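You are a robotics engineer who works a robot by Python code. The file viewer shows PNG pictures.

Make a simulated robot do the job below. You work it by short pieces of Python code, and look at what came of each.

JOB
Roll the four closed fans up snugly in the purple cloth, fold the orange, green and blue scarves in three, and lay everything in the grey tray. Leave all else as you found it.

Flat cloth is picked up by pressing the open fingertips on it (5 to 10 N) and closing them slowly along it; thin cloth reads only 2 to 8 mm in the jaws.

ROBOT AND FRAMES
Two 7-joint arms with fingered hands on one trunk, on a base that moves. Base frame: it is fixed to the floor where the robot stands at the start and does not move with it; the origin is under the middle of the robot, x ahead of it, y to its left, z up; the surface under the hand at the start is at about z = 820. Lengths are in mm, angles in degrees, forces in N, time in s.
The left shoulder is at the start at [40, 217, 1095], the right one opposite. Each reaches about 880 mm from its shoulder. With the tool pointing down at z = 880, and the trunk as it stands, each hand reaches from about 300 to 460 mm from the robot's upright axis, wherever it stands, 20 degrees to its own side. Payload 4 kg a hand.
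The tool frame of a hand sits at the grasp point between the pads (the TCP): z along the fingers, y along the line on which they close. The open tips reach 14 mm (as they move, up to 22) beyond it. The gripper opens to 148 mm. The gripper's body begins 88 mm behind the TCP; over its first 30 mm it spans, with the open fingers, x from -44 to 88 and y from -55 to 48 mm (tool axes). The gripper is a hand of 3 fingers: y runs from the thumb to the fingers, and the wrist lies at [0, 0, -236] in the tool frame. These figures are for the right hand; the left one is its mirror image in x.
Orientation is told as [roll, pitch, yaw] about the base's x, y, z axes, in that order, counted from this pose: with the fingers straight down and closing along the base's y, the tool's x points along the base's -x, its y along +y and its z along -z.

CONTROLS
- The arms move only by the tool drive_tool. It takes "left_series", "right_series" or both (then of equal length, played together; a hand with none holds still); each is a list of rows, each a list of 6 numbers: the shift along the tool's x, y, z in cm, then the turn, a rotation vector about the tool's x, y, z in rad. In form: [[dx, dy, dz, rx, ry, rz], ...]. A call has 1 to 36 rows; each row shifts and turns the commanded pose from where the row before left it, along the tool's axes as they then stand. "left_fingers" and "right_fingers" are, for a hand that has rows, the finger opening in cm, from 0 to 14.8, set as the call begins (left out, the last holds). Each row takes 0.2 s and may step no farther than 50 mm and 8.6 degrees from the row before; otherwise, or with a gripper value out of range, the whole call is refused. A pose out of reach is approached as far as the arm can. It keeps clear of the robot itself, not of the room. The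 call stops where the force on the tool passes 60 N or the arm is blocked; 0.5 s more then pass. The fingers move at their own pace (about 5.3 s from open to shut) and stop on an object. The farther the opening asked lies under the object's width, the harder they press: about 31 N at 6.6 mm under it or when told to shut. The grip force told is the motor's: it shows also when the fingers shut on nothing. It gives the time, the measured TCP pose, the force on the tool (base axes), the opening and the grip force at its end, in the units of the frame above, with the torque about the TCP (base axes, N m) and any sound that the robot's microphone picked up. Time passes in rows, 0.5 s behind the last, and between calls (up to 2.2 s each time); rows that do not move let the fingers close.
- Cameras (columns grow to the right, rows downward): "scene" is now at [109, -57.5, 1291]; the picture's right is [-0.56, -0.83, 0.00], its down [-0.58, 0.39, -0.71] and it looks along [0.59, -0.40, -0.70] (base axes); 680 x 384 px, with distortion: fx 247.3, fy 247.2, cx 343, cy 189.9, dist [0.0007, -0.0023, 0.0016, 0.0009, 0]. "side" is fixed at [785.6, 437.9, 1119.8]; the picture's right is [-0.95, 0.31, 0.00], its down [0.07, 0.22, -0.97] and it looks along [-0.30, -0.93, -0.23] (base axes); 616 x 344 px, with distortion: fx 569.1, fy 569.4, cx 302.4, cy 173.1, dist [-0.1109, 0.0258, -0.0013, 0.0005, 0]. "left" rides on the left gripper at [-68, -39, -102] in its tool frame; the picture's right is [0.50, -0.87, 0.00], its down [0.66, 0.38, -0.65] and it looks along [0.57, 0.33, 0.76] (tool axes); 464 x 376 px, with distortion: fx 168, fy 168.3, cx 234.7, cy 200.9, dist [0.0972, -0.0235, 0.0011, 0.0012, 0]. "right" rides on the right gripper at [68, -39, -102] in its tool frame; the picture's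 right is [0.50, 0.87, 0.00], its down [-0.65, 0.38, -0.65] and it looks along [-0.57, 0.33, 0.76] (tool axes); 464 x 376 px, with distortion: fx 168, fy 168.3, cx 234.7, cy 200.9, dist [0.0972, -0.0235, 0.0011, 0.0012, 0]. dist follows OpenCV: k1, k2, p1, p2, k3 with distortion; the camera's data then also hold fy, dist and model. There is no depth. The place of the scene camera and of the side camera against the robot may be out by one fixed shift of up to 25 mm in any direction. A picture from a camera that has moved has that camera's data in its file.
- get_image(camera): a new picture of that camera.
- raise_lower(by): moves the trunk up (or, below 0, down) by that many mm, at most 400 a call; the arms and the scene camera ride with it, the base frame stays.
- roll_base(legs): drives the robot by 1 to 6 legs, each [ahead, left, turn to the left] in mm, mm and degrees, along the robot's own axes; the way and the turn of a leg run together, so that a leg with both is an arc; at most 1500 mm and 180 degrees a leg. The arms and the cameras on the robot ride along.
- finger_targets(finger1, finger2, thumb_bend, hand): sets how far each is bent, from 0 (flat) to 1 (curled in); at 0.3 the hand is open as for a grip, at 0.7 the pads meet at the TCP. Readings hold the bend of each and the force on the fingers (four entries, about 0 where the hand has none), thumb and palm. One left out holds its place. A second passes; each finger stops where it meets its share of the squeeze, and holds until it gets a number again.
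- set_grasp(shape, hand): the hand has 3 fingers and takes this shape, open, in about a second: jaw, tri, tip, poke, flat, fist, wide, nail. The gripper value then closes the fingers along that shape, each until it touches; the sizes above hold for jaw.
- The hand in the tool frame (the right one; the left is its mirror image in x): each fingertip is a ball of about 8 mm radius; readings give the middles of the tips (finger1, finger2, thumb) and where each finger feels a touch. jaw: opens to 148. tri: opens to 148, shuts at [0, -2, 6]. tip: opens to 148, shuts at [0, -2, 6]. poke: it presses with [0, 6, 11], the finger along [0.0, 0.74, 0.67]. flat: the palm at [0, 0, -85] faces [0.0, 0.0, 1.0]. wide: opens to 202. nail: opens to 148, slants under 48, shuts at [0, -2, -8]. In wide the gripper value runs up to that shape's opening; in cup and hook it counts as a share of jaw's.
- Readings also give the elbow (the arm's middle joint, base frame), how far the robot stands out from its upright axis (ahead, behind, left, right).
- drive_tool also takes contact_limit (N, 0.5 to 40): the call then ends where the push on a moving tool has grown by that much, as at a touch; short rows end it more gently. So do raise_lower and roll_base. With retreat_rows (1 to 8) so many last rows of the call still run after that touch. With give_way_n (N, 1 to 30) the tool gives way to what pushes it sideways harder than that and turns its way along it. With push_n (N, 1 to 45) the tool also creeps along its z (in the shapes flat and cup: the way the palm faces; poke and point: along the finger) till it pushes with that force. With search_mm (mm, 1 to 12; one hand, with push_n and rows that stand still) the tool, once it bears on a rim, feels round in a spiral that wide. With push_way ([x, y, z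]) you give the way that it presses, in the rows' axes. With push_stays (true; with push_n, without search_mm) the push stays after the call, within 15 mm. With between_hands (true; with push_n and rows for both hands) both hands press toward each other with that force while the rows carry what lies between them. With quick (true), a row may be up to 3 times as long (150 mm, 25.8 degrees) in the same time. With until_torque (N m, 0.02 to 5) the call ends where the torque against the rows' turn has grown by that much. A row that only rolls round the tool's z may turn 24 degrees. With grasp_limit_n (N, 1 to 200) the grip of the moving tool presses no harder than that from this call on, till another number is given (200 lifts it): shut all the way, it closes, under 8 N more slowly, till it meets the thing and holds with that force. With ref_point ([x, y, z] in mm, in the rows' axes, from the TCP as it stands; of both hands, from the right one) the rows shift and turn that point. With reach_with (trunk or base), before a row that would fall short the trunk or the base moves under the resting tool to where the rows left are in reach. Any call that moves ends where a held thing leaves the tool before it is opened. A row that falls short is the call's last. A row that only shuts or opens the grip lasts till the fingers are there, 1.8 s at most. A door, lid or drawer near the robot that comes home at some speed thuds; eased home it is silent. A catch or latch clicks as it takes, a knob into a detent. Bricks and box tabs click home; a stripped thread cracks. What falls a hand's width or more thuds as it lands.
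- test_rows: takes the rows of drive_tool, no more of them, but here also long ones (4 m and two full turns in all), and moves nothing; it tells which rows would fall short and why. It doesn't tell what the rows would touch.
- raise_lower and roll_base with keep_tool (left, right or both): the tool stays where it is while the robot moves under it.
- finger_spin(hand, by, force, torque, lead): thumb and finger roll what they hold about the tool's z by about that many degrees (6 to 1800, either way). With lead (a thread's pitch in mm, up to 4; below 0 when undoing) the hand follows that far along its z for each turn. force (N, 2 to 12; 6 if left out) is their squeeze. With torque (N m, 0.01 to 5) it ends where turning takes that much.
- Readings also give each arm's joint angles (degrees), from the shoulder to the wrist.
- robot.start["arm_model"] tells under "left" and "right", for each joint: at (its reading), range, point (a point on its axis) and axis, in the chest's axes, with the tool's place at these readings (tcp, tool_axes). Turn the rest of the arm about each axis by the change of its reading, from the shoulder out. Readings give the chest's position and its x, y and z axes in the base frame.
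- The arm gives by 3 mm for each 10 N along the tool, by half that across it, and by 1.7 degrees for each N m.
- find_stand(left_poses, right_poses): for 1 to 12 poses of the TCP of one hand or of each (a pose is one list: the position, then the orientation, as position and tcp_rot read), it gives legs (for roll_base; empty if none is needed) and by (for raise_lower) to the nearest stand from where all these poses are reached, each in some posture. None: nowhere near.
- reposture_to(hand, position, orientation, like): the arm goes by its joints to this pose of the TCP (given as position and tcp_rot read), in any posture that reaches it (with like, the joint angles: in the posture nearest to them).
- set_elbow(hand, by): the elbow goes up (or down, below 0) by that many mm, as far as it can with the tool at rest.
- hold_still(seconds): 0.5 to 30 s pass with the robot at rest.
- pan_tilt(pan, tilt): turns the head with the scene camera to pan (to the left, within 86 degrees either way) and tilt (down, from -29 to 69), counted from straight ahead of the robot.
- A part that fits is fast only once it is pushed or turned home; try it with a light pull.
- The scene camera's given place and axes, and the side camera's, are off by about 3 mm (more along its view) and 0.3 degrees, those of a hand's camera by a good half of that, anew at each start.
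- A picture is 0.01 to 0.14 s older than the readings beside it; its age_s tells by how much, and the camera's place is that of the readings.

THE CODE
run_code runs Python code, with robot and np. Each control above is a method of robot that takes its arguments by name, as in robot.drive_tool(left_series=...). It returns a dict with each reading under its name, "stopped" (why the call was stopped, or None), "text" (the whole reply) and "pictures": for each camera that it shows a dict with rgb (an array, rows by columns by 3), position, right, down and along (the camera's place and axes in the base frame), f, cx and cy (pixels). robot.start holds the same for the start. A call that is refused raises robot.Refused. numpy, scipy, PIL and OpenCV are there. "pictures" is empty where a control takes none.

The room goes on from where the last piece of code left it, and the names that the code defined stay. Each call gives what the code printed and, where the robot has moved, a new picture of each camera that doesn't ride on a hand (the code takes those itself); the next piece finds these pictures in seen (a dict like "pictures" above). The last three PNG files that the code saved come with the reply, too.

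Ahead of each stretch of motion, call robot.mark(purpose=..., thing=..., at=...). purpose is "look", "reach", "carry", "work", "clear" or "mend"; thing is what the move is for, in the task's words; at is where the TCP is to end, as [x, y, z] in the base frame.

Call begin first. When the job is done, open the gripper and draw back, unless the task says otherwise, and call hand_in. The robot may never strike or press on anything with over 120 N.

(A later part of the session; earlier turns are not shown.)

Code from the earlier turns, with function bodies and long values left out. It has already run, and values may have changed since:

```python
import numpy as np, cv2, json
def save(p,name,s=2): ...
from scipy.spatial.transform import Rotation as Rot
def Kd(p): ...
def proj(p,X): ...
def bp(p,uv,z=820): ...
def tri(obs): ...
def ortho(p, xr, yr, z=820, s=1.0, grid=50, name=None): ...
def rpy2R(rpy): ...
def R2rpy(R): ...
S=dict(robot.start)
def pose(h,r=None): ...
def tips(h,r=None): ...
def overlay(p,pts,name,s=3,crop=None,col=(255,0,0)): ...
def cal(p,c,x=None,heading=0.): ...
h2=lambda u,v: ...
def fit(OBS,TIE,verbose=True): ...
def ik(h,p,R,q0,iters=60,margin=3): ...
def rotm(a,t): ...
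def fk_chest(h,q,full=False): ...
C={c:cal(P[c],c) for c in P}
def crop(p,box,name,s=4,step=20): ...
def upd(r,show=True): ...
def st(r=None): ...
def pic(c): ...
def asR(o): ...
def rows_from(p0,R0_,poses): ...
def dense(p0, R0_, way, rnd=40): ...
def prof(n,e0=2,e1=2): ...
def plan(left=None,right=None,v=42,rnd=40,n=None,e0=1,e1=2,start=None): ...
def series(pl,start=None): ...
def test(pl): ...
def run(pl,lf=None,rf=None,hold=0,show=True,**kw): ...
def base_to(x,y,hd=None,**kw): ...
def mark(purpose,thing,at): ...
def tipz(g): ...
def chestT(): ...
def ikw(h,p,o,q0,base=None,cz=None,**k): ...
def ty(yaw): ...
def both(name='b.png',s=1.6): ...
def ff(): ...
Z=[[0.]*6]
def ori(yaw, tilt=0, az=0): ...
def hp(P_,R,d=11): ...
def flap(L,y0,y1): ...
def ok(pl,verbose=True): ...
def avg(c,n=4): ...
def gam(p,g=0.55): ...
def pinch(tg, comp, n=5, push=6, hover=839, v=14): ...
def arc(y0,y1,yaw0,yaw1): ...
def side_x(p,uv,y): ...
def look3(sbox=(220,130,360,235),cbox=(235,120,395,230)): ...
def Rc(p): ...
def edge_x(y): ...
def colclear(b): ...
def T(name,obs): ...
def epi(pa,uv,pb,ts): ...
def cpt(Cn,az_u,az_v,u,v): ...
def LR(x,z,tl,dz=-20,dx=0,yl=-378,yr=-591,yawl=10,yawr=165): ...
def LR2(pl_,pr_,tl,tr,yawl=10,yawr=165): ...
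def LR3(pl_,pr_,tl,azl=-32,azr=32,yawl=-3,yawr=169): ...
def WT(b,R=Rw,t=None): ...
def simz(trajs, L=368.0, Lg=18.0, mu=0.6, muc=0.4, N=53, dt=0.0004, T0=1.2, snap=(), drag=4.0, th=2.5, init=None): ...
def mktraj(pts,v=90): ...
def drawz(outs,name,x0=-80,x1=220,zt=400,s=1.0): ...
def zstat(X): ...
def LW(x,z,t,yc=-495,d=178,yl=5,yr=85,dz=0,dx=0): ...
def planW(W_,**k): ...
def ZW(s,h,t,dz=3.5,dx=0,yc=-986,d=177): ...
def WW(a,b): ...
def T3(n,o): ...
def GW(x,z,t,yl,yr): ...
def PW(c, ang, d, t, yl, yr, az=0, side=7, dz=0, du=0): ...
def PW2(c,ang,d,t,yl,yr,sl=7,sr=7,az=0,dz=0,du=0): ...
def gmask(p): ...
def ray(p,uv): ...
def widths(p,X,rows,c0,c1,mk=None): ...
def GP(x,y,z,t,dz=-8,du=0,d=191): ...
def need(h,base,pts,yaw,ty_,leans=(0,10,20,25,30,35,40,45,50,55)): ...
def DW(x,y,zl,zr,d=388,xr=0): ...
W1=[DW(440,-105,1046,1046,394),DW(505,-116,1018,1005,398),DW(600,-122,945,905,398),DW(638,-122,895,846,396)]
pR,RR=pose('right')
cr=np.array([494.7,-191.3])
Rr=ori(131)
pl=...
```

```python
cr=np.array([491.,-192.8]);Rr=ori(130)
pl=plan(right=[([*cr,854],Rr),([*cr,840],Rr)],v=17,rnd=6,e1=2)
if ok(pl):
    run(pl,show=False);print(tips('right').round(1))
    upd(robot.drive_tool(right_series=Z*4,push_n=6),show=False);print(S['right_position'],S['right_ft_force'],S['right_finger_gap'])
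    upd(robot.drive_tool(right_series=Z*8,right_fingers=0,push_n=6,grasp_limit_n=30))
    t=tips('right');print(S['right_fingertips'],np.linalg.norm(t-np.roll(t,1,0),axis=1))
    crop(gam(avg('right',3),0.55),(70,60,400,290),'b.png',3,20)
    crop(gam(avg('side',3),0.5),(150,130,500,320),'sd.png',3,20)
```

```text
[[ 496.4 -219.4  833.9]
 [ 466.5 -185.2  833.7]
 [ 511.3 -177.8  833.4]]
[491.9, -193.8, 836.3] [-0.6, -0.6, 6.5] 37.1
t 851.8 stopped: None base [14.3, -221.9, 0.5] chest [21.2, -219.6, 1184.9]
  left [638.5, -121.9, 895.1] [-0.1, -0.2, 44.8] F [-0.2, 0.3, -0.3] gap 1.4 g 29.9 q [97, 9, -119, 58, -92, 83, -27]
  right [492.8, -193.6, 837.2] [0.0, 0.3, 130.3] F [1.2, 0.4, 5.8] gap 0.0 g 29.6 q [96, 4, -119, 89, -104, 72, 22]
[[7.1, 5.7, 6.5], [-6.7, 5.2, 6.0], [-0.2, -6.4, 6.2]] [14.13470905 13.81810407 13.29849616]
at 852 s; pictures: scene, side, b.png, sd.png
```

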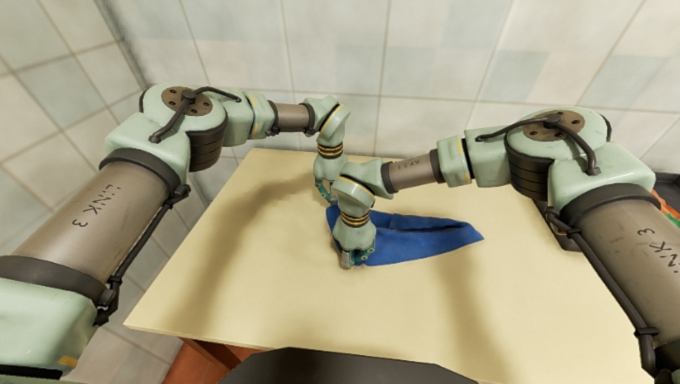

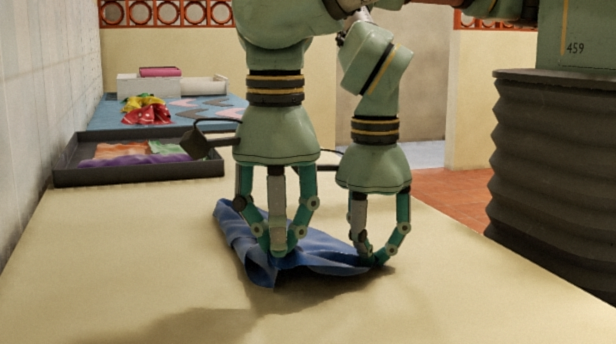

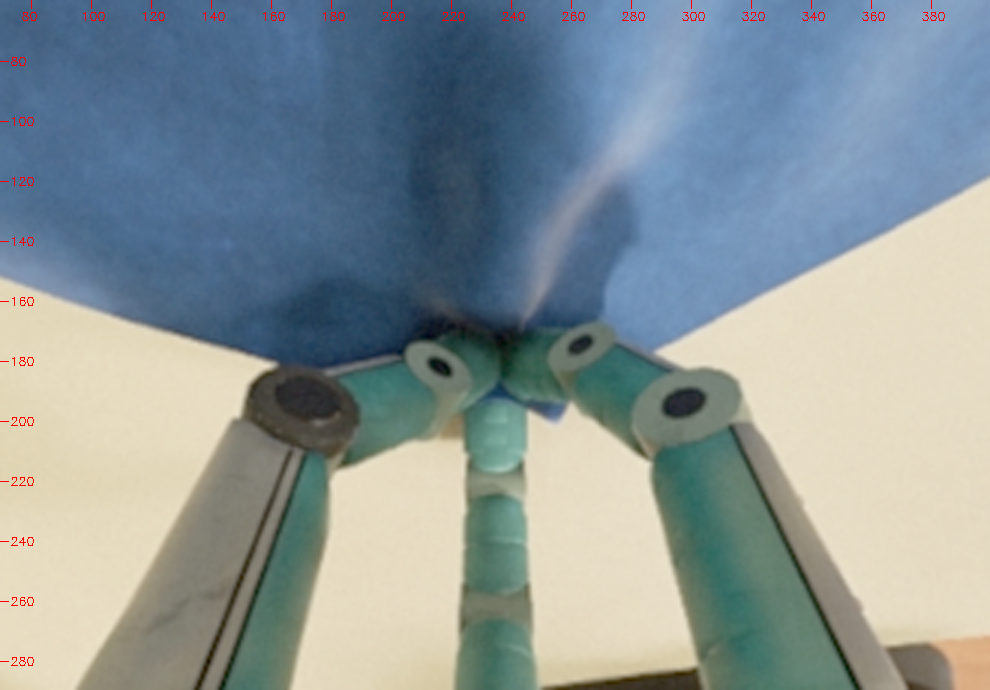

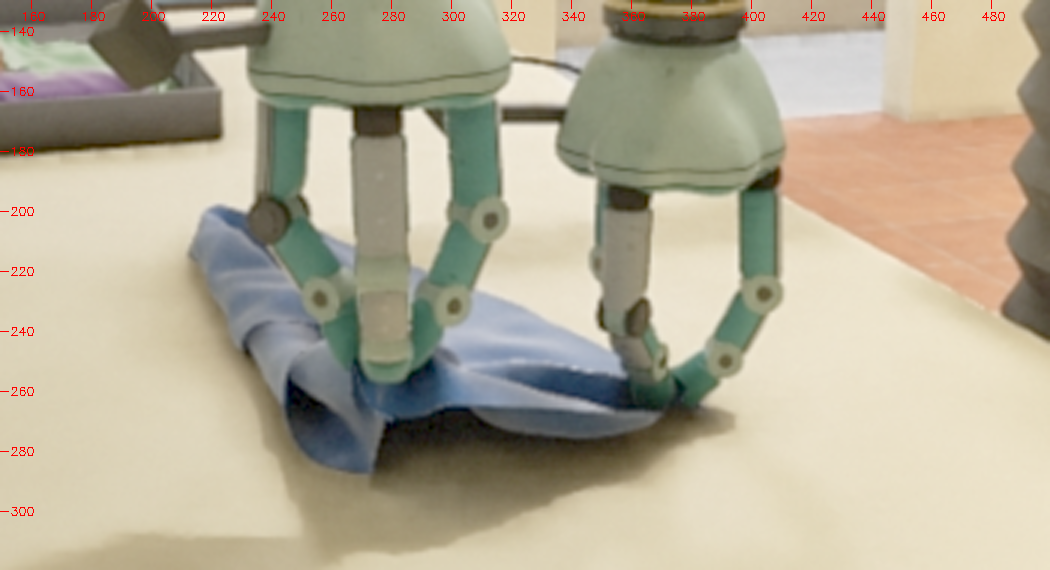

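```python
import inspect
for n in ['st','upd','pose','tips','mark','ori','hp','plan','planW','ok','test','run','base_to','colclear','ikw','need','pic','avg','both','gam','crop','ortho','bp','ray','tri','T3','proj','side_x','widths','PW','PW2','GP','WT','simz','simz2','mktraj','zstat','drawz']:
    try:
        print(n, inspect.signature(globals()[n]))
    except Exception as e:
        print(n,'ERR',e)
print(type(Z), Z)
st()
both('a.png',2)
```

```text
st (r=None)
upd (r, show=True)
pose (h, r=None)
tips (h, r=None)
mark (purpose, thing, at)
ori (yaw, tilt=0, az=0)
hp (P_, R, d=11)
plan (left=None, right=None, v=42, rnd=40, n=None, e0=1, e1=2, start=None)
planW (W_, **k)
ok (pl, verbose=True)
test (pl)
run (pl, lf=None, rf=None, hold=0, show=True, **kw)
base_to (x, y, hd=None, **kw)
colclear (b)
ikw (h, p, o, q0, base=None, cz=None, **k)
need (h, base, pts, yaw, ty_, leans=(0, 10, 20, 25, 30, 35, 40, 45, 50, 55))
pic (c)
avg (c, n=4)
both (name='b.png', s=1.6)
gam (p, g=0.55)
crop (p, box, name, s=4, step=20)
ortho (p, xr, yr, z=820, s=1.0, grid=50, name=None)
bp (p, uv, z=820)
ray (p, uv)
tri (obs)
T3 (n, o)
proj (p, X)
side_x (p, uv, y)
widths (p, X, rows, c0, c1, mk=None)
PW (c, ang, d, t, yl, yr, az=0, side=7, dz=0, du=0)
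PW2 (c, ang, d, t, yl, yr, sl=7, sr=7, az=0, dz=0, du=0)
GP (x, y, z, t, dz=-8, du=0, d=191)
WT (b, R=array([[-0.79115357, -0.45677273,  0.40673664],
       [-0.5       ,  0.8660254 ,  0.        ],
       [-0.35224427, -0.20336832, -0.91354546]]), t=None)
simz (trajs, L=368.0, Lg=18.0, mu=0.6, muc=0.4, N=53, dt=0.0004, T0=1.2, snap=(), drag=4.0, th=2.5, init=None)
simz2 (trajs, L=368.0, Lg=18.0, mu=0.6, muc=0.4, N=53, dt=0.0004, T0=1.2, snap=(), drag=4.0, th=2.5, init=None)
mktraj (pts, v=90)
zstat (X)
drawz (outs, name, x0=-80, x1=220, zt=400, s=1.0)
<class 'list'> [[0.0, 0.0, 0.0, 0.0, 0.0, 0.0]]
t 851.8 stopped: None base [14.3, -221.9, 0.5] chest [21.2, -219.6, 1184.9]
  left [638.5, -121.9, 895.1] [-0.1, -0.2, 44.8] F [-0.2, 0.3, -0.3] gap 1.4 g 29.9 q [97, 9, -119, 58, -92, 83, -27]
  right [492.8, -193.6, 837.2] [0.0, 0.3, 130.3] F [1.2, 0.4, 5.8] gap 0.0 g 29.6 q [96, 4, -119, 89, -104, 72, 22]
at 852 s; pictures: a.png
```

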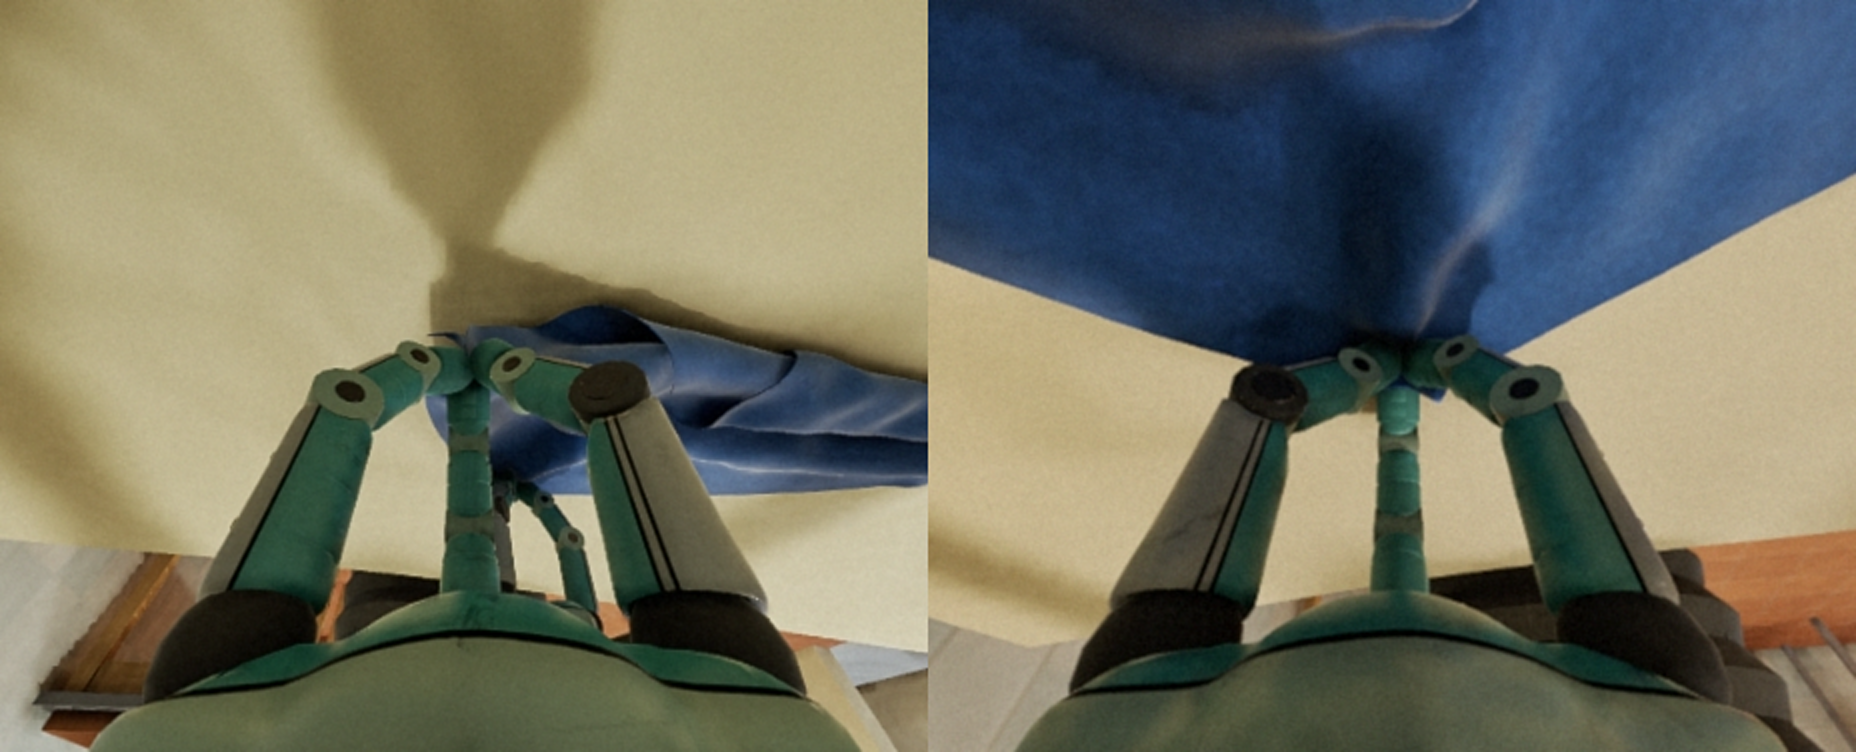

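```python
from PIL import Image
a=avg('scene',3); b=avg('side',3)
Image.fromarray(gam(C['scene'])['rgb'] if isinstance(gam(C['scene']),dict) else gam(C['scene'])).resize((1360,768)).save('s.png')
Image.fromarray(np.asarray(C['side']['rgb']).astype(np.uint8)).resize((1232,688)).save('d.png')
```

```text
at 852 s; pictures: s.png, d.png
```

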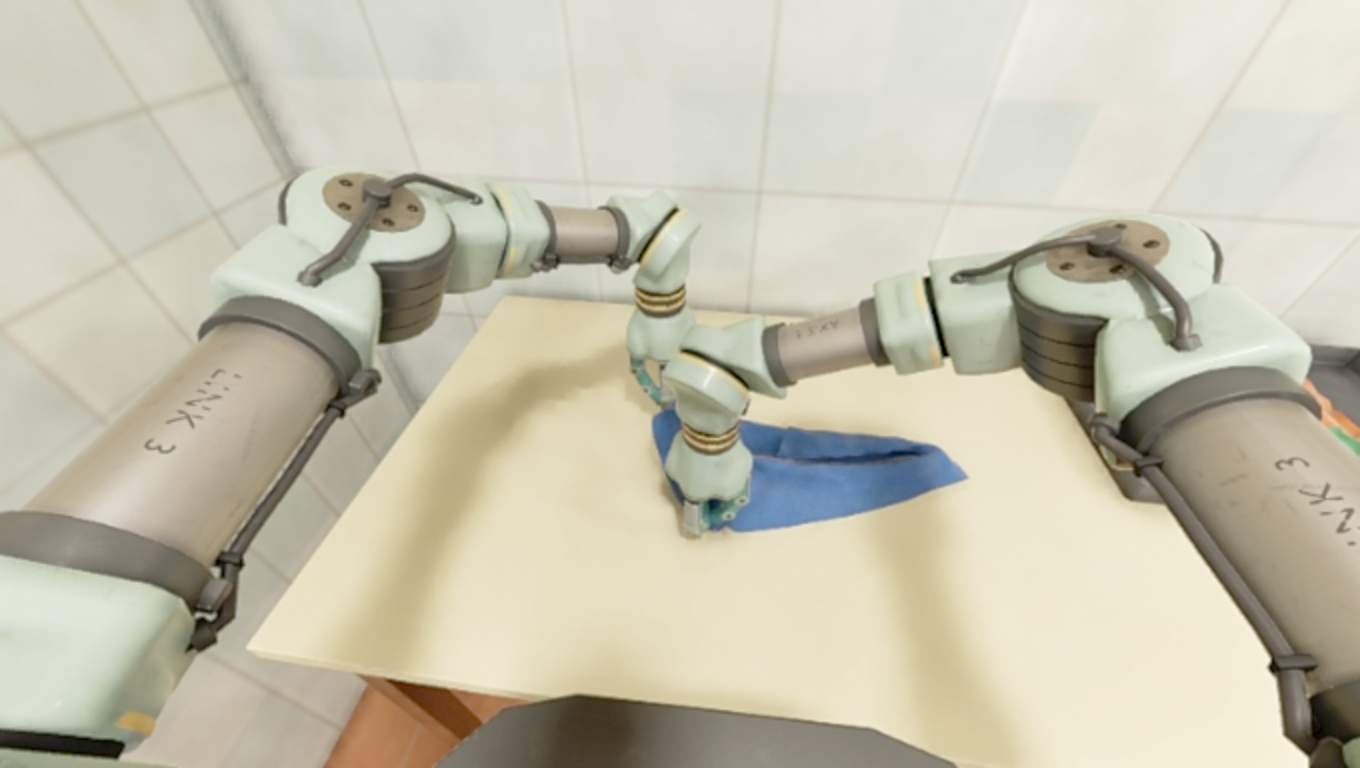

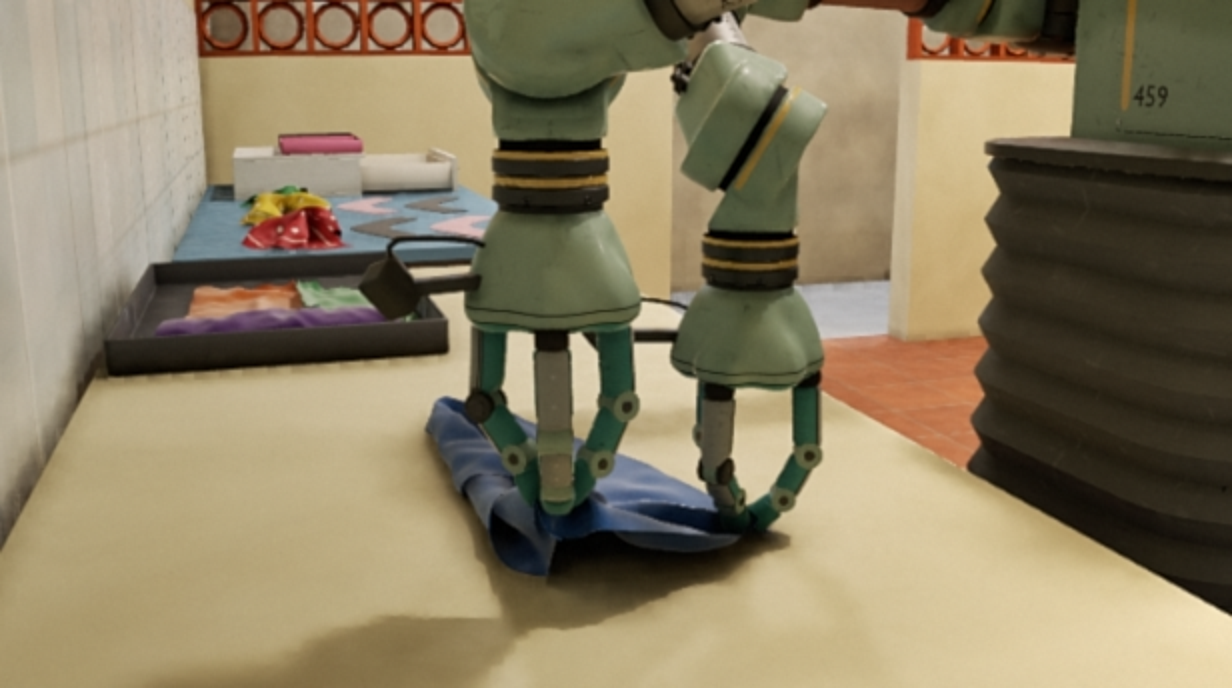

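```python
p,R=pose('right')
tgt=p+[0,0,55]
mark('carry','blue scarf',tgt)
pl=plan(right=[(tgt,R)],v=14)
if ok(pl): r=run(pl)
both('a.png',2)
print(tips('right'))
```

```text
t 853.6 stopped: None base [14.3, -221.9, 0.5] chest [21.6, -219.7, 1184.9]
  left [638.7, -122.0, 894.9] [-0.1, -0.2, 44.8] F [0.4, -0.2, -0.2] gap 1.4 g 29.9 q [97, 9, -119, 58, -92, 83, -27]
  right [492.1, -194.7, 888.9] [0.1, 0.2, 130.3] F [0.1, -0.2, 0.0] gap 0.0 g 29.7 q [101, 6, -117, 92, -100, 76, 20]
   err right [-0.7 -1.1 -3.3] 0.1 rows 6
[[ 492.35097709 -203.82622372  882.43478144]
 [ 483.80620476 -192.97617729  882.88573398]
 [ 496.85748289 -190.43155332  882.68817905]]
at 854 s; pictures: scene, side, a.png
```

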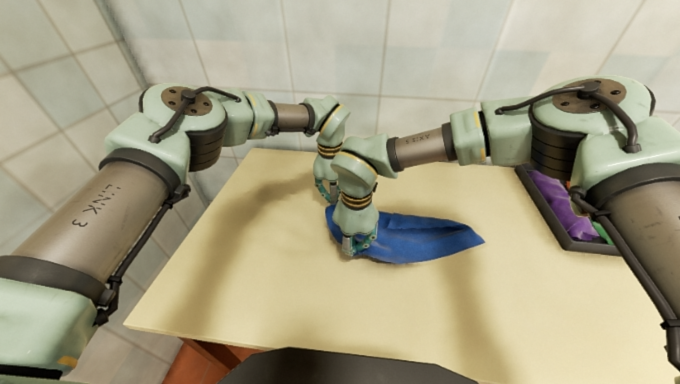

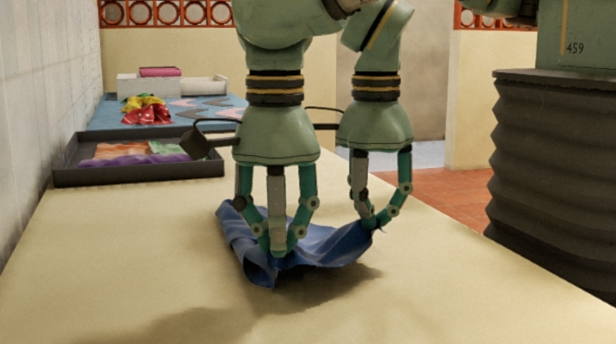

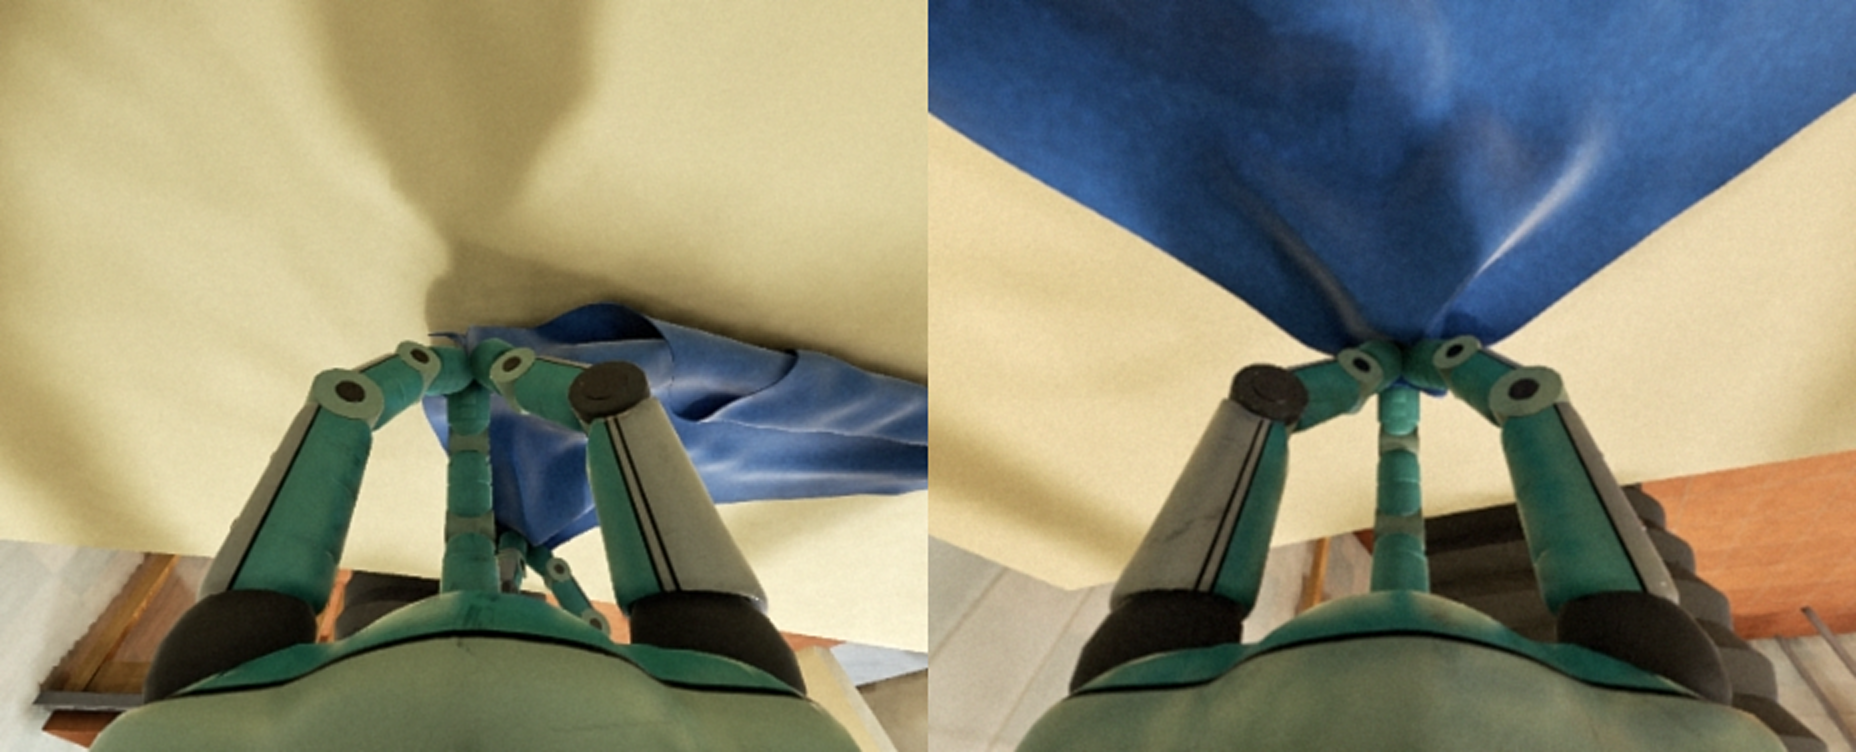

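```python
def BW(c,ang,d,ll,lr,yl=104,yr=195,dz=0,du=0):
    # ll, lr = (lean toward +x, lean toward -y) of left and right
    e=np.array([-np.sin(np.radians(ang)),np.cos(np.radians(ang)),0]);u=np.array([e[1],-e[0],0]);o=[]
    for sg,yw,(tx,ty) in((1,yl,ll),(-1,yr,lr)):
        R=ori(0,tx,0)@ori(0).T@ori(yw+ang,ty,-90)
        o.append(hp(np.array(c,float)+sg*(e*d/2+[0,0,dz]+u*du),R,13))
    return tuple(o)
def mapW(w,bp_,bc=None):
    bc=S['robot x, y, heading'] if bc is None else bc
    Rz=Rot.from_euler('z',bc[2]-bp_[2],degrees=True).as_matrix()
    return tuple((Rz@(p-np.array([bp_[0],bp_[1],0]))+np.array([bc[0],bc[1],0]),Rz@R) for p,R in w)
def segd(a0,a1,b0,b1):
    t=np.linspace(0,1,25)[:,None]
    A=a0+(a1-a0)*t;B=b0+(b1-b0)*t
    return np.linalg.norm(A[:,None]-B[None],axis=2).min()
def hclear(w):
    (pl_,Rl),(pr_,Rr)=w
    body=segd(pl_-Rl[:,2]*45,pl_-Rl[:,2]*270,pr_-Rr[:,2]*45,pr_-Rr[:,2]*270)
    cl=pl_+Rl@np.array([-75,-43,-110]);cr=pr_+Rr@np.array([75,-43,-110])
    return round(body),round(segd(cl,cl,pr_,pr_-Rr[:,2]*270)),round(segd(cr,cr,pl_,pl_-Rl[:,2]*270))
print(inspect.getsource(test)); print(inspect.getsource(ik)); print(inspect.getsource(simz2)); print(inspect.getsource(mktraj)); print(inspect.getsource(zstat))
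print([k for k in S.keys()])
```

```text
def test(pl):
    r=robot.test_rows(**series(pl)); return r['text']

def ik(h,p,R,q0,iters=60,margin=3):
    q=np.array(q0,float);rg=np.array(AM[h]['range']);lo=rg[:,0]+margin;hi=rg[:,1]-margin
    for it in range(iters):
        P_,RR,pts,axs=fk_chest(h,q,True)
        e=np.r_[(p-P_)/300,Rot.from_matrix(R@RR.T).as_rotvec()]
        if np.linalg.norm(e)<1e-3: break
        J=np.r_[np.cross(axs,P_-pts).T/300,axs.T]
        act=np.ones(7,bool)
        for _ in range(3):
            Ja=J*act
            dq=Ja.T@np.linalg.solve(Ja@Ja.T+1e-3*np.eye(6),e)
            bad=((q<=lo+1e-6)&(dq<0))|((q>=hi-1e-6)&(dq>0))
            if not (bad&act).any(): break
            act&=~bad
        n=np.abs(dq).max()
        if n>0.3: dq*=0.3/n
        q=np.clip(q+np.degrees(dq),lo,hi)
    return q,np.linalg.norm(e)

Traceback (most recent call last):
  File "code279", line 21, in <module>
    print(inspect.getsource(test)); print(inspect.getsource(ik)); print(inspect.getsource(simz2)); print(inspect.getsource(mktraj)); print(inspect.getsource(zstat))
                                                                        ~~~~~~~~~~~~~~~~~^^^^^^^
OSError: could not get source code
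at 854 s; pictures: none, as the robot has not moved
```

```python
st()
BP=(10,-1200,-15)
def traj(LL,LR,xc=727,d=170,ang=-91,yl=104,yr=195):
    pts=[(-1240,1272),(-1245,1160),(-1072,1092),(-1088,1062),(-1248,957),(-1243,935),(-1201,897),(-1157,856),(-1138,842)]
    zs=[1272,1160,1092,957,842]
    out=[]
    for y,z in pts:
        f=lambda L:tuple(np.interp(-z,[-a for a in zs],[l[i] for l in L]) for i in (0,1))
        out.append(BW((xc,y,z),ang,d,f(LL),f(LR),yl,yr))
    return out
LL=[(50,10),(45,10),(40,10),(35,10),(30,10)]
LR=[(30,-20),(25,-20),(25,-25),(15,-20),(25,-20)]
W=traj(LL,LR)
for w in W: print(hclear(w),end=' ')
print()
Wm=[mapW(w,BP) for w in W]
pl=planW(Wm,v=48,n=36)
print(test(pl))
```

```text
t 853.6 stopped: None base [14.3, -221.9, 0.5] chest [21.6, -219.7, 1184.9]
  left [638.7, -122.0, 894.9] [-0.1, -0.2, 44.8] F [0.4, -0.2, -0.2] gap 1.4 g 29.9 q [97, 9, -119, 58, -92, 83, -27]
  right [492.1, -194.7, 888.9] [0.1, 0.2, 130.3] F [0.1, -0.2, 0.0] gap 0.0 g 29.7 q [101, 6, -117, 92, -100, 76, 20]
(102, 183, 132) (110, 190, 133) (127, 203, 144) (127, 203, 142) (124, 201, 135) (129, 206, 137) (138, 215, 142) (146, 223, 147) (148, 226, 149) 
every row is in reach
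left fingertips at the last pose, as now bent (base frame): [[767.0, 57.0, 850.0], [758.0, 52.0, 846.0], [769.0, 43.0, 850.0]]
right fingertips at the last pose, as now bent (base frame): [[604.0, -2.0, 843.0], [596.0, 10.0, 848.0], [610.0, 9.0, 852.0]]
at 854 s; pictures: scene, side
```

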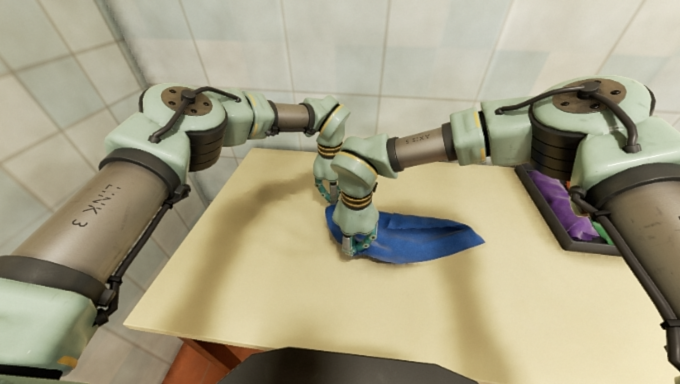

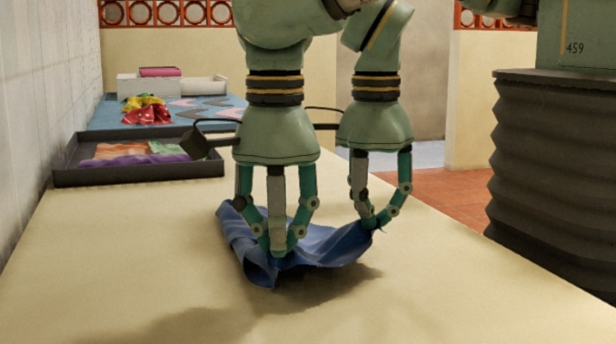

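```python
def tr(LL,LR,bp_=BP,**k):
    W=traj(LL,LR,**k)
    Wm=[mapW(w,bp_) for w in W]
    pl=planW(Wm,v=48,n=36)
    t=test(pl)
    print([l[0] for l in LL],[l[0] for l in LR],min(hclear(w)[0] for w in W),t.split('\nleft fingertips')[0][:420])
for dl in (5,10,15):
    tr([(a-dl,b) for a,b in LL],LR)
for dr in (10,20):
    tr(LL,[(a-dr,b) for a,b in LR])
print(robot.start['text'][:1500])
```

```text
[45, 40, 35, 30, 25] [30, 25, 25, 15, 25] 116 every row is in reach
[40, 35, 30, 25, 20] [30, 25, 25, 15, 25] 129 every row is in reach
[35, 30, 25, 20, 15] [30, 25, 25, 15, 25] 141 left hand would fall short: row 13 (row 13: the arm is stretched; short by 20.0 mm and 2.0 degrees; no clear posture reaches the last pose from here; it does with the base 100.0 mm ahead and 0.0 to the left; it does with the tool turned by [13.0, -26.0, 7.0] degrees about the base axes; with reach_with the robot looks for a place from which the rows are in reach)
[50, 45, 40, 35, 30] [20, 15, 15, 5, 15] 92 right hand would fall short: row 23 (row 23: joint 2 at its end (1 is at the shoulder); short by 11.0 mm and 0.0 degrees; no clear posture reaches the last pose from here; it does with the base 100.0 mm ahead and 0.0 to the left; it does with the tool turned by [8.0, -12.0, -4.0] degrees about the base axes; with reach_with the robot looks for a place from which the rows are in reach)
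[50, 45, 40, 35, 30] [10, 5, 5, -5, 5] 82 right hand would fall short: row 12, 13, 14, 23 (row 12: the arm is stretched; short by 13.0 mm and 1.0 degrees; no clear posture reaches the last pose from here; it does with the base 100.0 mm ahead and 0.0 to the left; it does with the tool turned by [15.0, -24.0, -9.0] degrees about the base axes; with reach_with the robot looks for a place from which the rows are in reach)
clock: 0.0
left_position: [497.9, -59.7, 968.6]
left_tcp_rot: [0.0, 0.1, 0.0]
left_ft_force: [0.0, 0.0, 0.0]
left_wrist_torque: [0.0, 0.0, 0.0]
left_finger_gap: 148.0
left_gripper_force: 0.1
left_shape: jaw
left_bend: [0.3, 0.3, 0.3]
left_finger forces: [0.0, 0.0, 0.1, 0.0, 0.0, 0.0]
left_fingertips: [[-71.1, 41.6, 5.8], [71.2, 41.0, 5.1], [-0.7, -82.3, 6.0]]
left_joint angles: [107.7, 2.3, -95.9, 77.8, -106.2, 107.7, -50.0]
left_elbow: [390.0, 202.0, 1204.0]
right_position: [429.6, -456.2, 1061.0]
right_tcp_rot: [0.1, 0.0, 0.0]
right_ft_force: [0.0, 0.0, 0.0]
right_wrist_torque: [0.0, 0.0, 0.0]
right_finger_gap: 148.0
right_gripper_force: 0.0
right_shape: jaw
right_bend: [0.3, 0.3, 0.3]
right_finger forces: [0.0, 0.0, 0.0, 0.1, 0.0, 0.0]
right_fingertips: [[70.7, 41.6, 6.1], [-71.2, 40.7, 5.7], [0.3, -82.3, 6.0]]
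right_joint angles: [107.1, -8.2, 74.3, 91.5, 20.9, 136.2, -49.5]
right_elbow: [387.0, -193.0, 1210.0]
trunk travel left (down, up): [-265.0, 241.0]
robot x, y, heading: [0.2, 1.2, 0.2]
stands out: [590.0, 280.0, 280.0, 550.0]
chest position: [5.4, -1.2, 1094.2]
chest axes: [[1.0, 0.0, -0.005], [0.0, 1.0, 0.0011], [0.005, -0.0011, 1.0]]
head pan, tilt: [-34.2, 44.3]
at 854 s; pictures: scene, side
```

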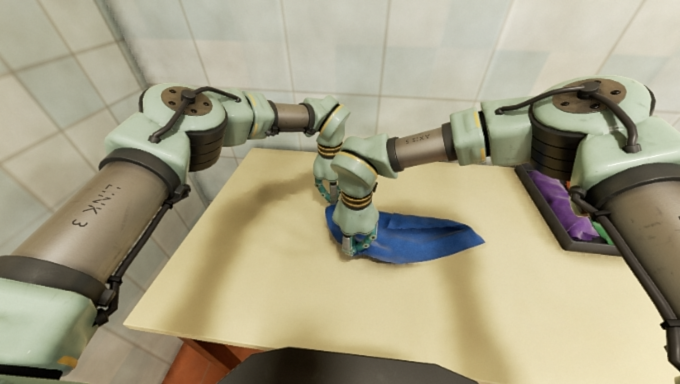

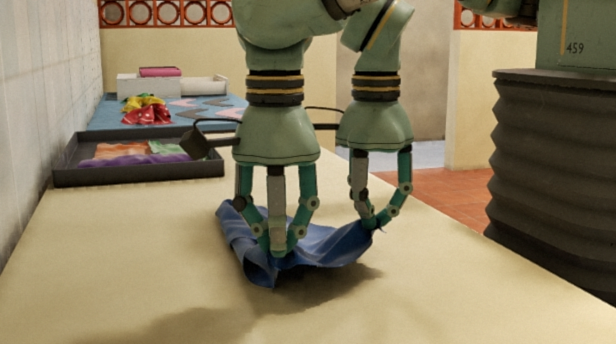

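```python
LL=[(42,10),(38,10),(34,10),(29,10),(24,10)]
LR=[(28,-18),(25,-20),(25,-25),(17,-20),(24,-20)]
Wc=mapW(BW((727,-1240,1272),-91,165,LL[0],LR[0]),BP)
print([np.round(p) for p,R in Wc])
w1=BW((610,-170,1040),-70,164,(18,6),(12,-10),yl=106,yr=195)
pl=planW([w1,Wc],v=30,rnd=80)
# span along the path
print([round(np.linalg.norm((a[0]+13*a[1][:,2])-(b[0]+13*b[1][:,2]))) for a,b in zip(pl['left'],pl['right'])])
mark('carry','blue scarf',Wc[0][0])
if ok(pl): r=run(pl,hold=3)
both('a.png',2)
```

```text
[array([ 787.,  -48., 1282.]), array([ 632.,  -95., 1283.])]
[164, 164, 164, 164, 164, 164, 164, 164, 164, 164, 165, 165, 165, 165, 165, 165]
t 858.5 stopped: None base [14.3, -221.9, 0.5] chest [21.4, -219.4, 1184.9]
  left [787.0, -49.5, 1282.0] [-20.5, -38.4, 32.1] F [0.1, 0.2, -0.9] gap 1.4 g 30.3 q [122, 9, -114, 36, -98, 79, -62]
  right [630.3, -95.1, 1283.4] [-32.0, -8.5, 126.7] F [0.0, 0.0, 0.7] gap 0.0 g 29.5 q [124, -3, -96, 46, -87, 89, -8]
   err left [ 0.1 -1.2  0.5] 0.3 rows 19
   err right [-1.2 -0.2  0.5] 0.3 rows 19
at 859 s; pictures: scene, side, a.png
```

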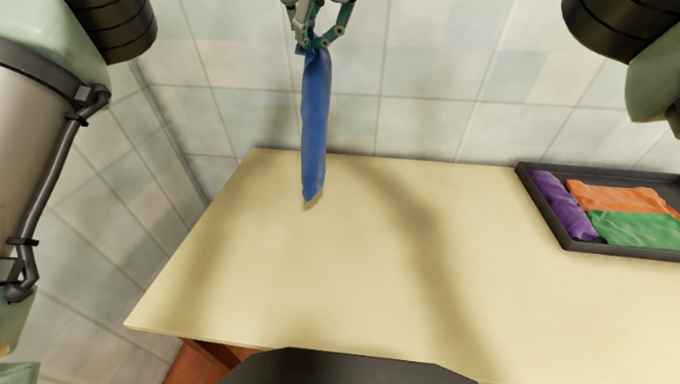

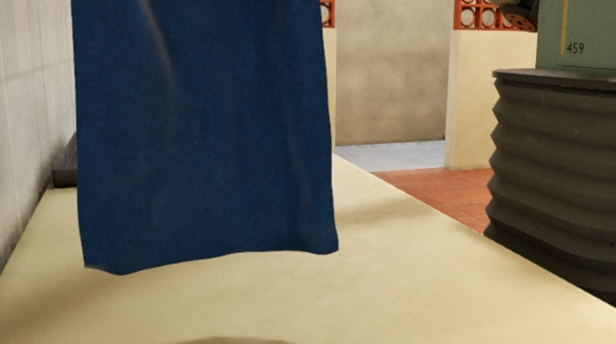

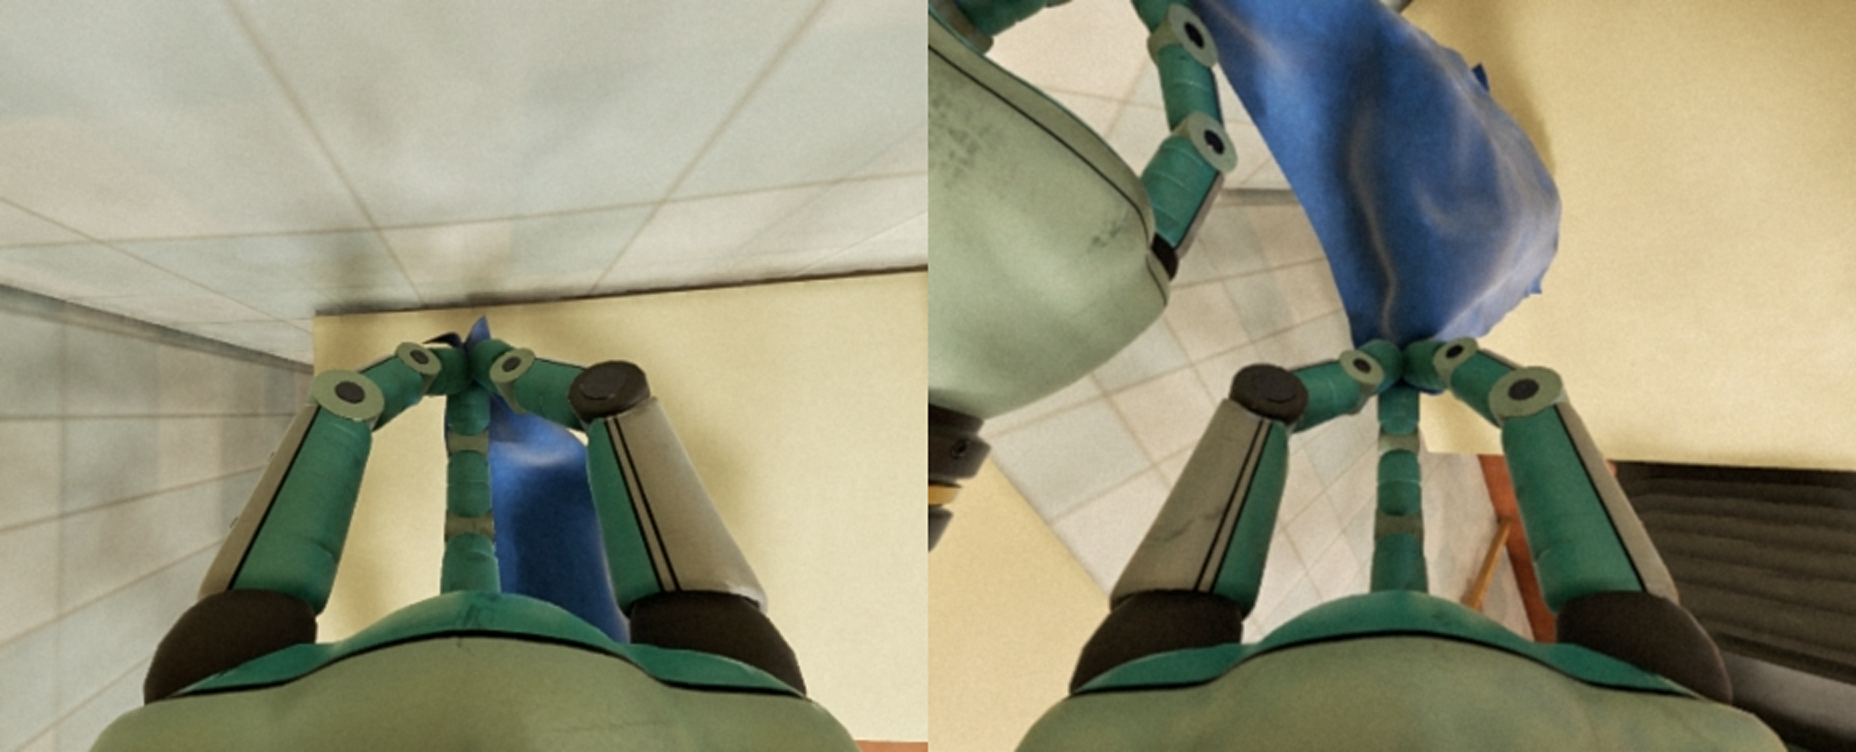

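```python
avg('side',4);avg('scene',4);avg('right',3);avg('left',3)
g=dict(C['side']);g['rgb']=gam(C['side']) if not isinstance(gam(C['side']),dict) else gam(C['side'])['rgb']
crop(g,(50,0,370,300),'d.png',s=3,step=20)
g2=dict(C['scene']);g2['rgb']=gam(C['scene']) if not isinstance(gam(C['scene']),dict) else gam(C['scene'])['rgb']
crop(g2,(260,0,380,220),'s.png',s=5,step=20)
hl=pose('left');hr=pose('right');HL=hl[0]+13*hl[1][:,2];HR=hr[0]+13*hr[1][:,2]
print(HL,HR)
nrm=np.cross(HL-HR,[0,0,1]);nrm/=np.linalg.norm(nrm);e_=(HL-HR)/np.linalg.norm(HL-HR);cen=(HL+HR)/2
def onplane(p,uv):
    o=np.array(p['position']);rr=ray(p,uv)
    d_=rr[1] if isinstance(rr,tuple) else rr
    t=(cen-o)@nrm/(d_@nrm);X=o+t*d_
    return np.round(X),round((X-cen)@e_),round(X[2]-cen[2])
for uv in [(84,267),(122,275),(200,259),(280,250),(339,252),(72,1),(322,1),(77,130),(330,130)]:
    print(uv,onplane(C['side'],uv))
```

```text
[ 795.82654862  -49.33742666 1272.45716974] [ 634.84953658  -89.6764618  1272.49647074]
Traceback (most recent call last):
  File "code283", line 15, in <module>
    print(uv,onplane(C['side'],uv))
             ~~~~~~~^^^^^^^^^^^^^^
  File "code283", line 13, in onplane
    return np.round(X),round((X-cen)@e_),round(X[2]-cen[2])
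                       ~~~~~^^^^^^^^^^^^
TypeError: type numpy.ndarray doesn't define __round__ method
at 859 s; pictures: d.png, s.png
```

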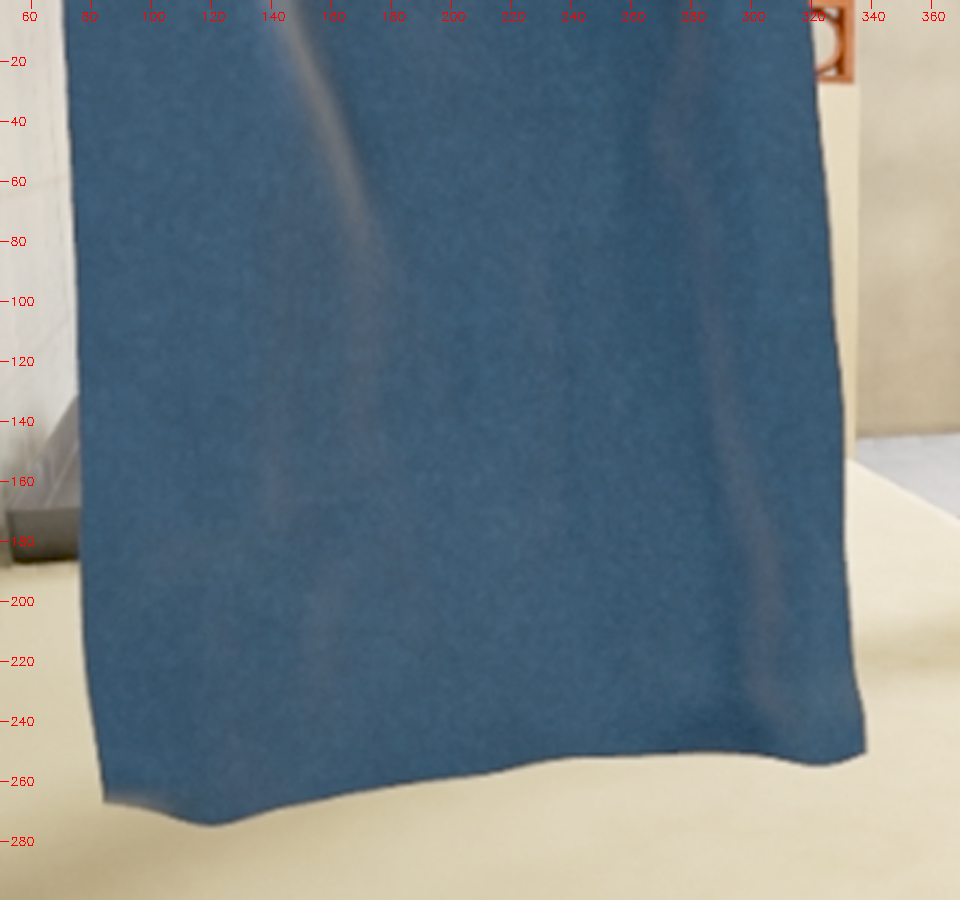

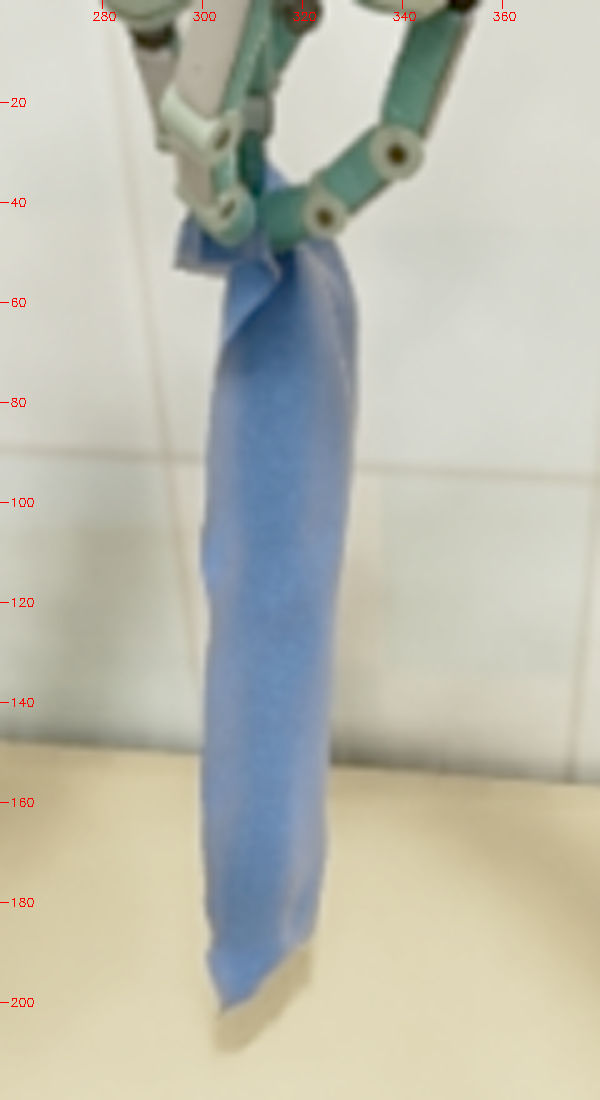

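```python
print(ray(C['side'],(84,267)))
def onplane(p,uv):
    o=np.array(p['position'],float);d_=np.ravel(ray(p,uv))[-3:]
    t=(cen-o)@nrm/(d_@nrm);X=o+t*d_
    return np.round(X),round(float((X-cen)@e_)),round(float(X[2]-cen[2]))
for uv in [(84,267),(122,275),(200,259),(280,250),(338,251),(72,1),(320,1),(77,130),(329,130)]:
    print(uv,onplane(C['side'],uv))
T3('near bottom',[(C['side'],(338,251)),(C['scene'],(304.5,202))])
gr=dict(C['right']);gr['rgb']=gam(C['right'])
crop(gr,(110,0,340,220),'r.png',s=4,step=20)
gl=dict(C['left']);gl['rgb']=gam(C['left'])
crop(gl,(180,140,340,330),'l.png',s=4,step=20)
```

```text
[[ 0.07662972 -0.92876071 -0.36267262]]
(84, 267) (array([828., -41., 919.]), 116, -353)
(122, 275) (array([798., -49., 905.]), 85, -367)
(200, 259) (array([726., -67., 906.]), 11, -367)
(280, 250) (array([643., -88., 898.]), -75, -375)
(338, 251) (array([ 572., -105.,  882.]), -147, -391)
(72, 1) (array([ 821.,  -43., 1136.]), 108, -136)
(320, 1) (array([ 598.,  -99., 1142.]), -121, -130)
(77, 130) (array([ 824.,  -42., 1036.]), 112, -237)
(329, 130) (array([ 586., -102., 1016.]), -133, -257)
near bottom [597. -51. 907.] [3.2, 3.2]
Traceback (most recent call last):
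  File "code284", line 10, in <module>
    crop(gr,(110,0,340,220),'r.png',s=4,step=20)
    ~~~~^^^^^^^^^^^^^^^^^^^^^^^^^^^^^^^^^^^^^^^^
  File "code6", line 8, in crop
    im=cv2.resize(np.ascontiguousarray(p['rgb'][y0:y1,x0:x1]),None,fx=s,fy=s,interpolation=cv2.INTER_CUBIC)
                                       ~~~~~~~~^^^^^^^^^^^^^
KeyError: (slice(0, 220, None), slice(110, 340, None))
at 859 s; pictures: none, as the robot has not moved
```

```python
print(type(gam(C['right'])))
crop(gam(C['right']),(110,0,340,220),'r.png',s=4,step=20)
crop(gam(C['left']),(180,140,340,330),'l.png',s=4,step=20)
print(proj(C['right'],HL),proj(C['right'],HR),proj(C['right'],[597,-51,907]),proj(C['right'],[828,-41,915]))
```

```text
<class 'dict'>
[ 98.31235605 -54.52045926] [235.71725284 179.34913758] [304.11341045 143.53466069] [277.48338077  30.52965898]
at 859 s; pictures: r.png, l.png
```

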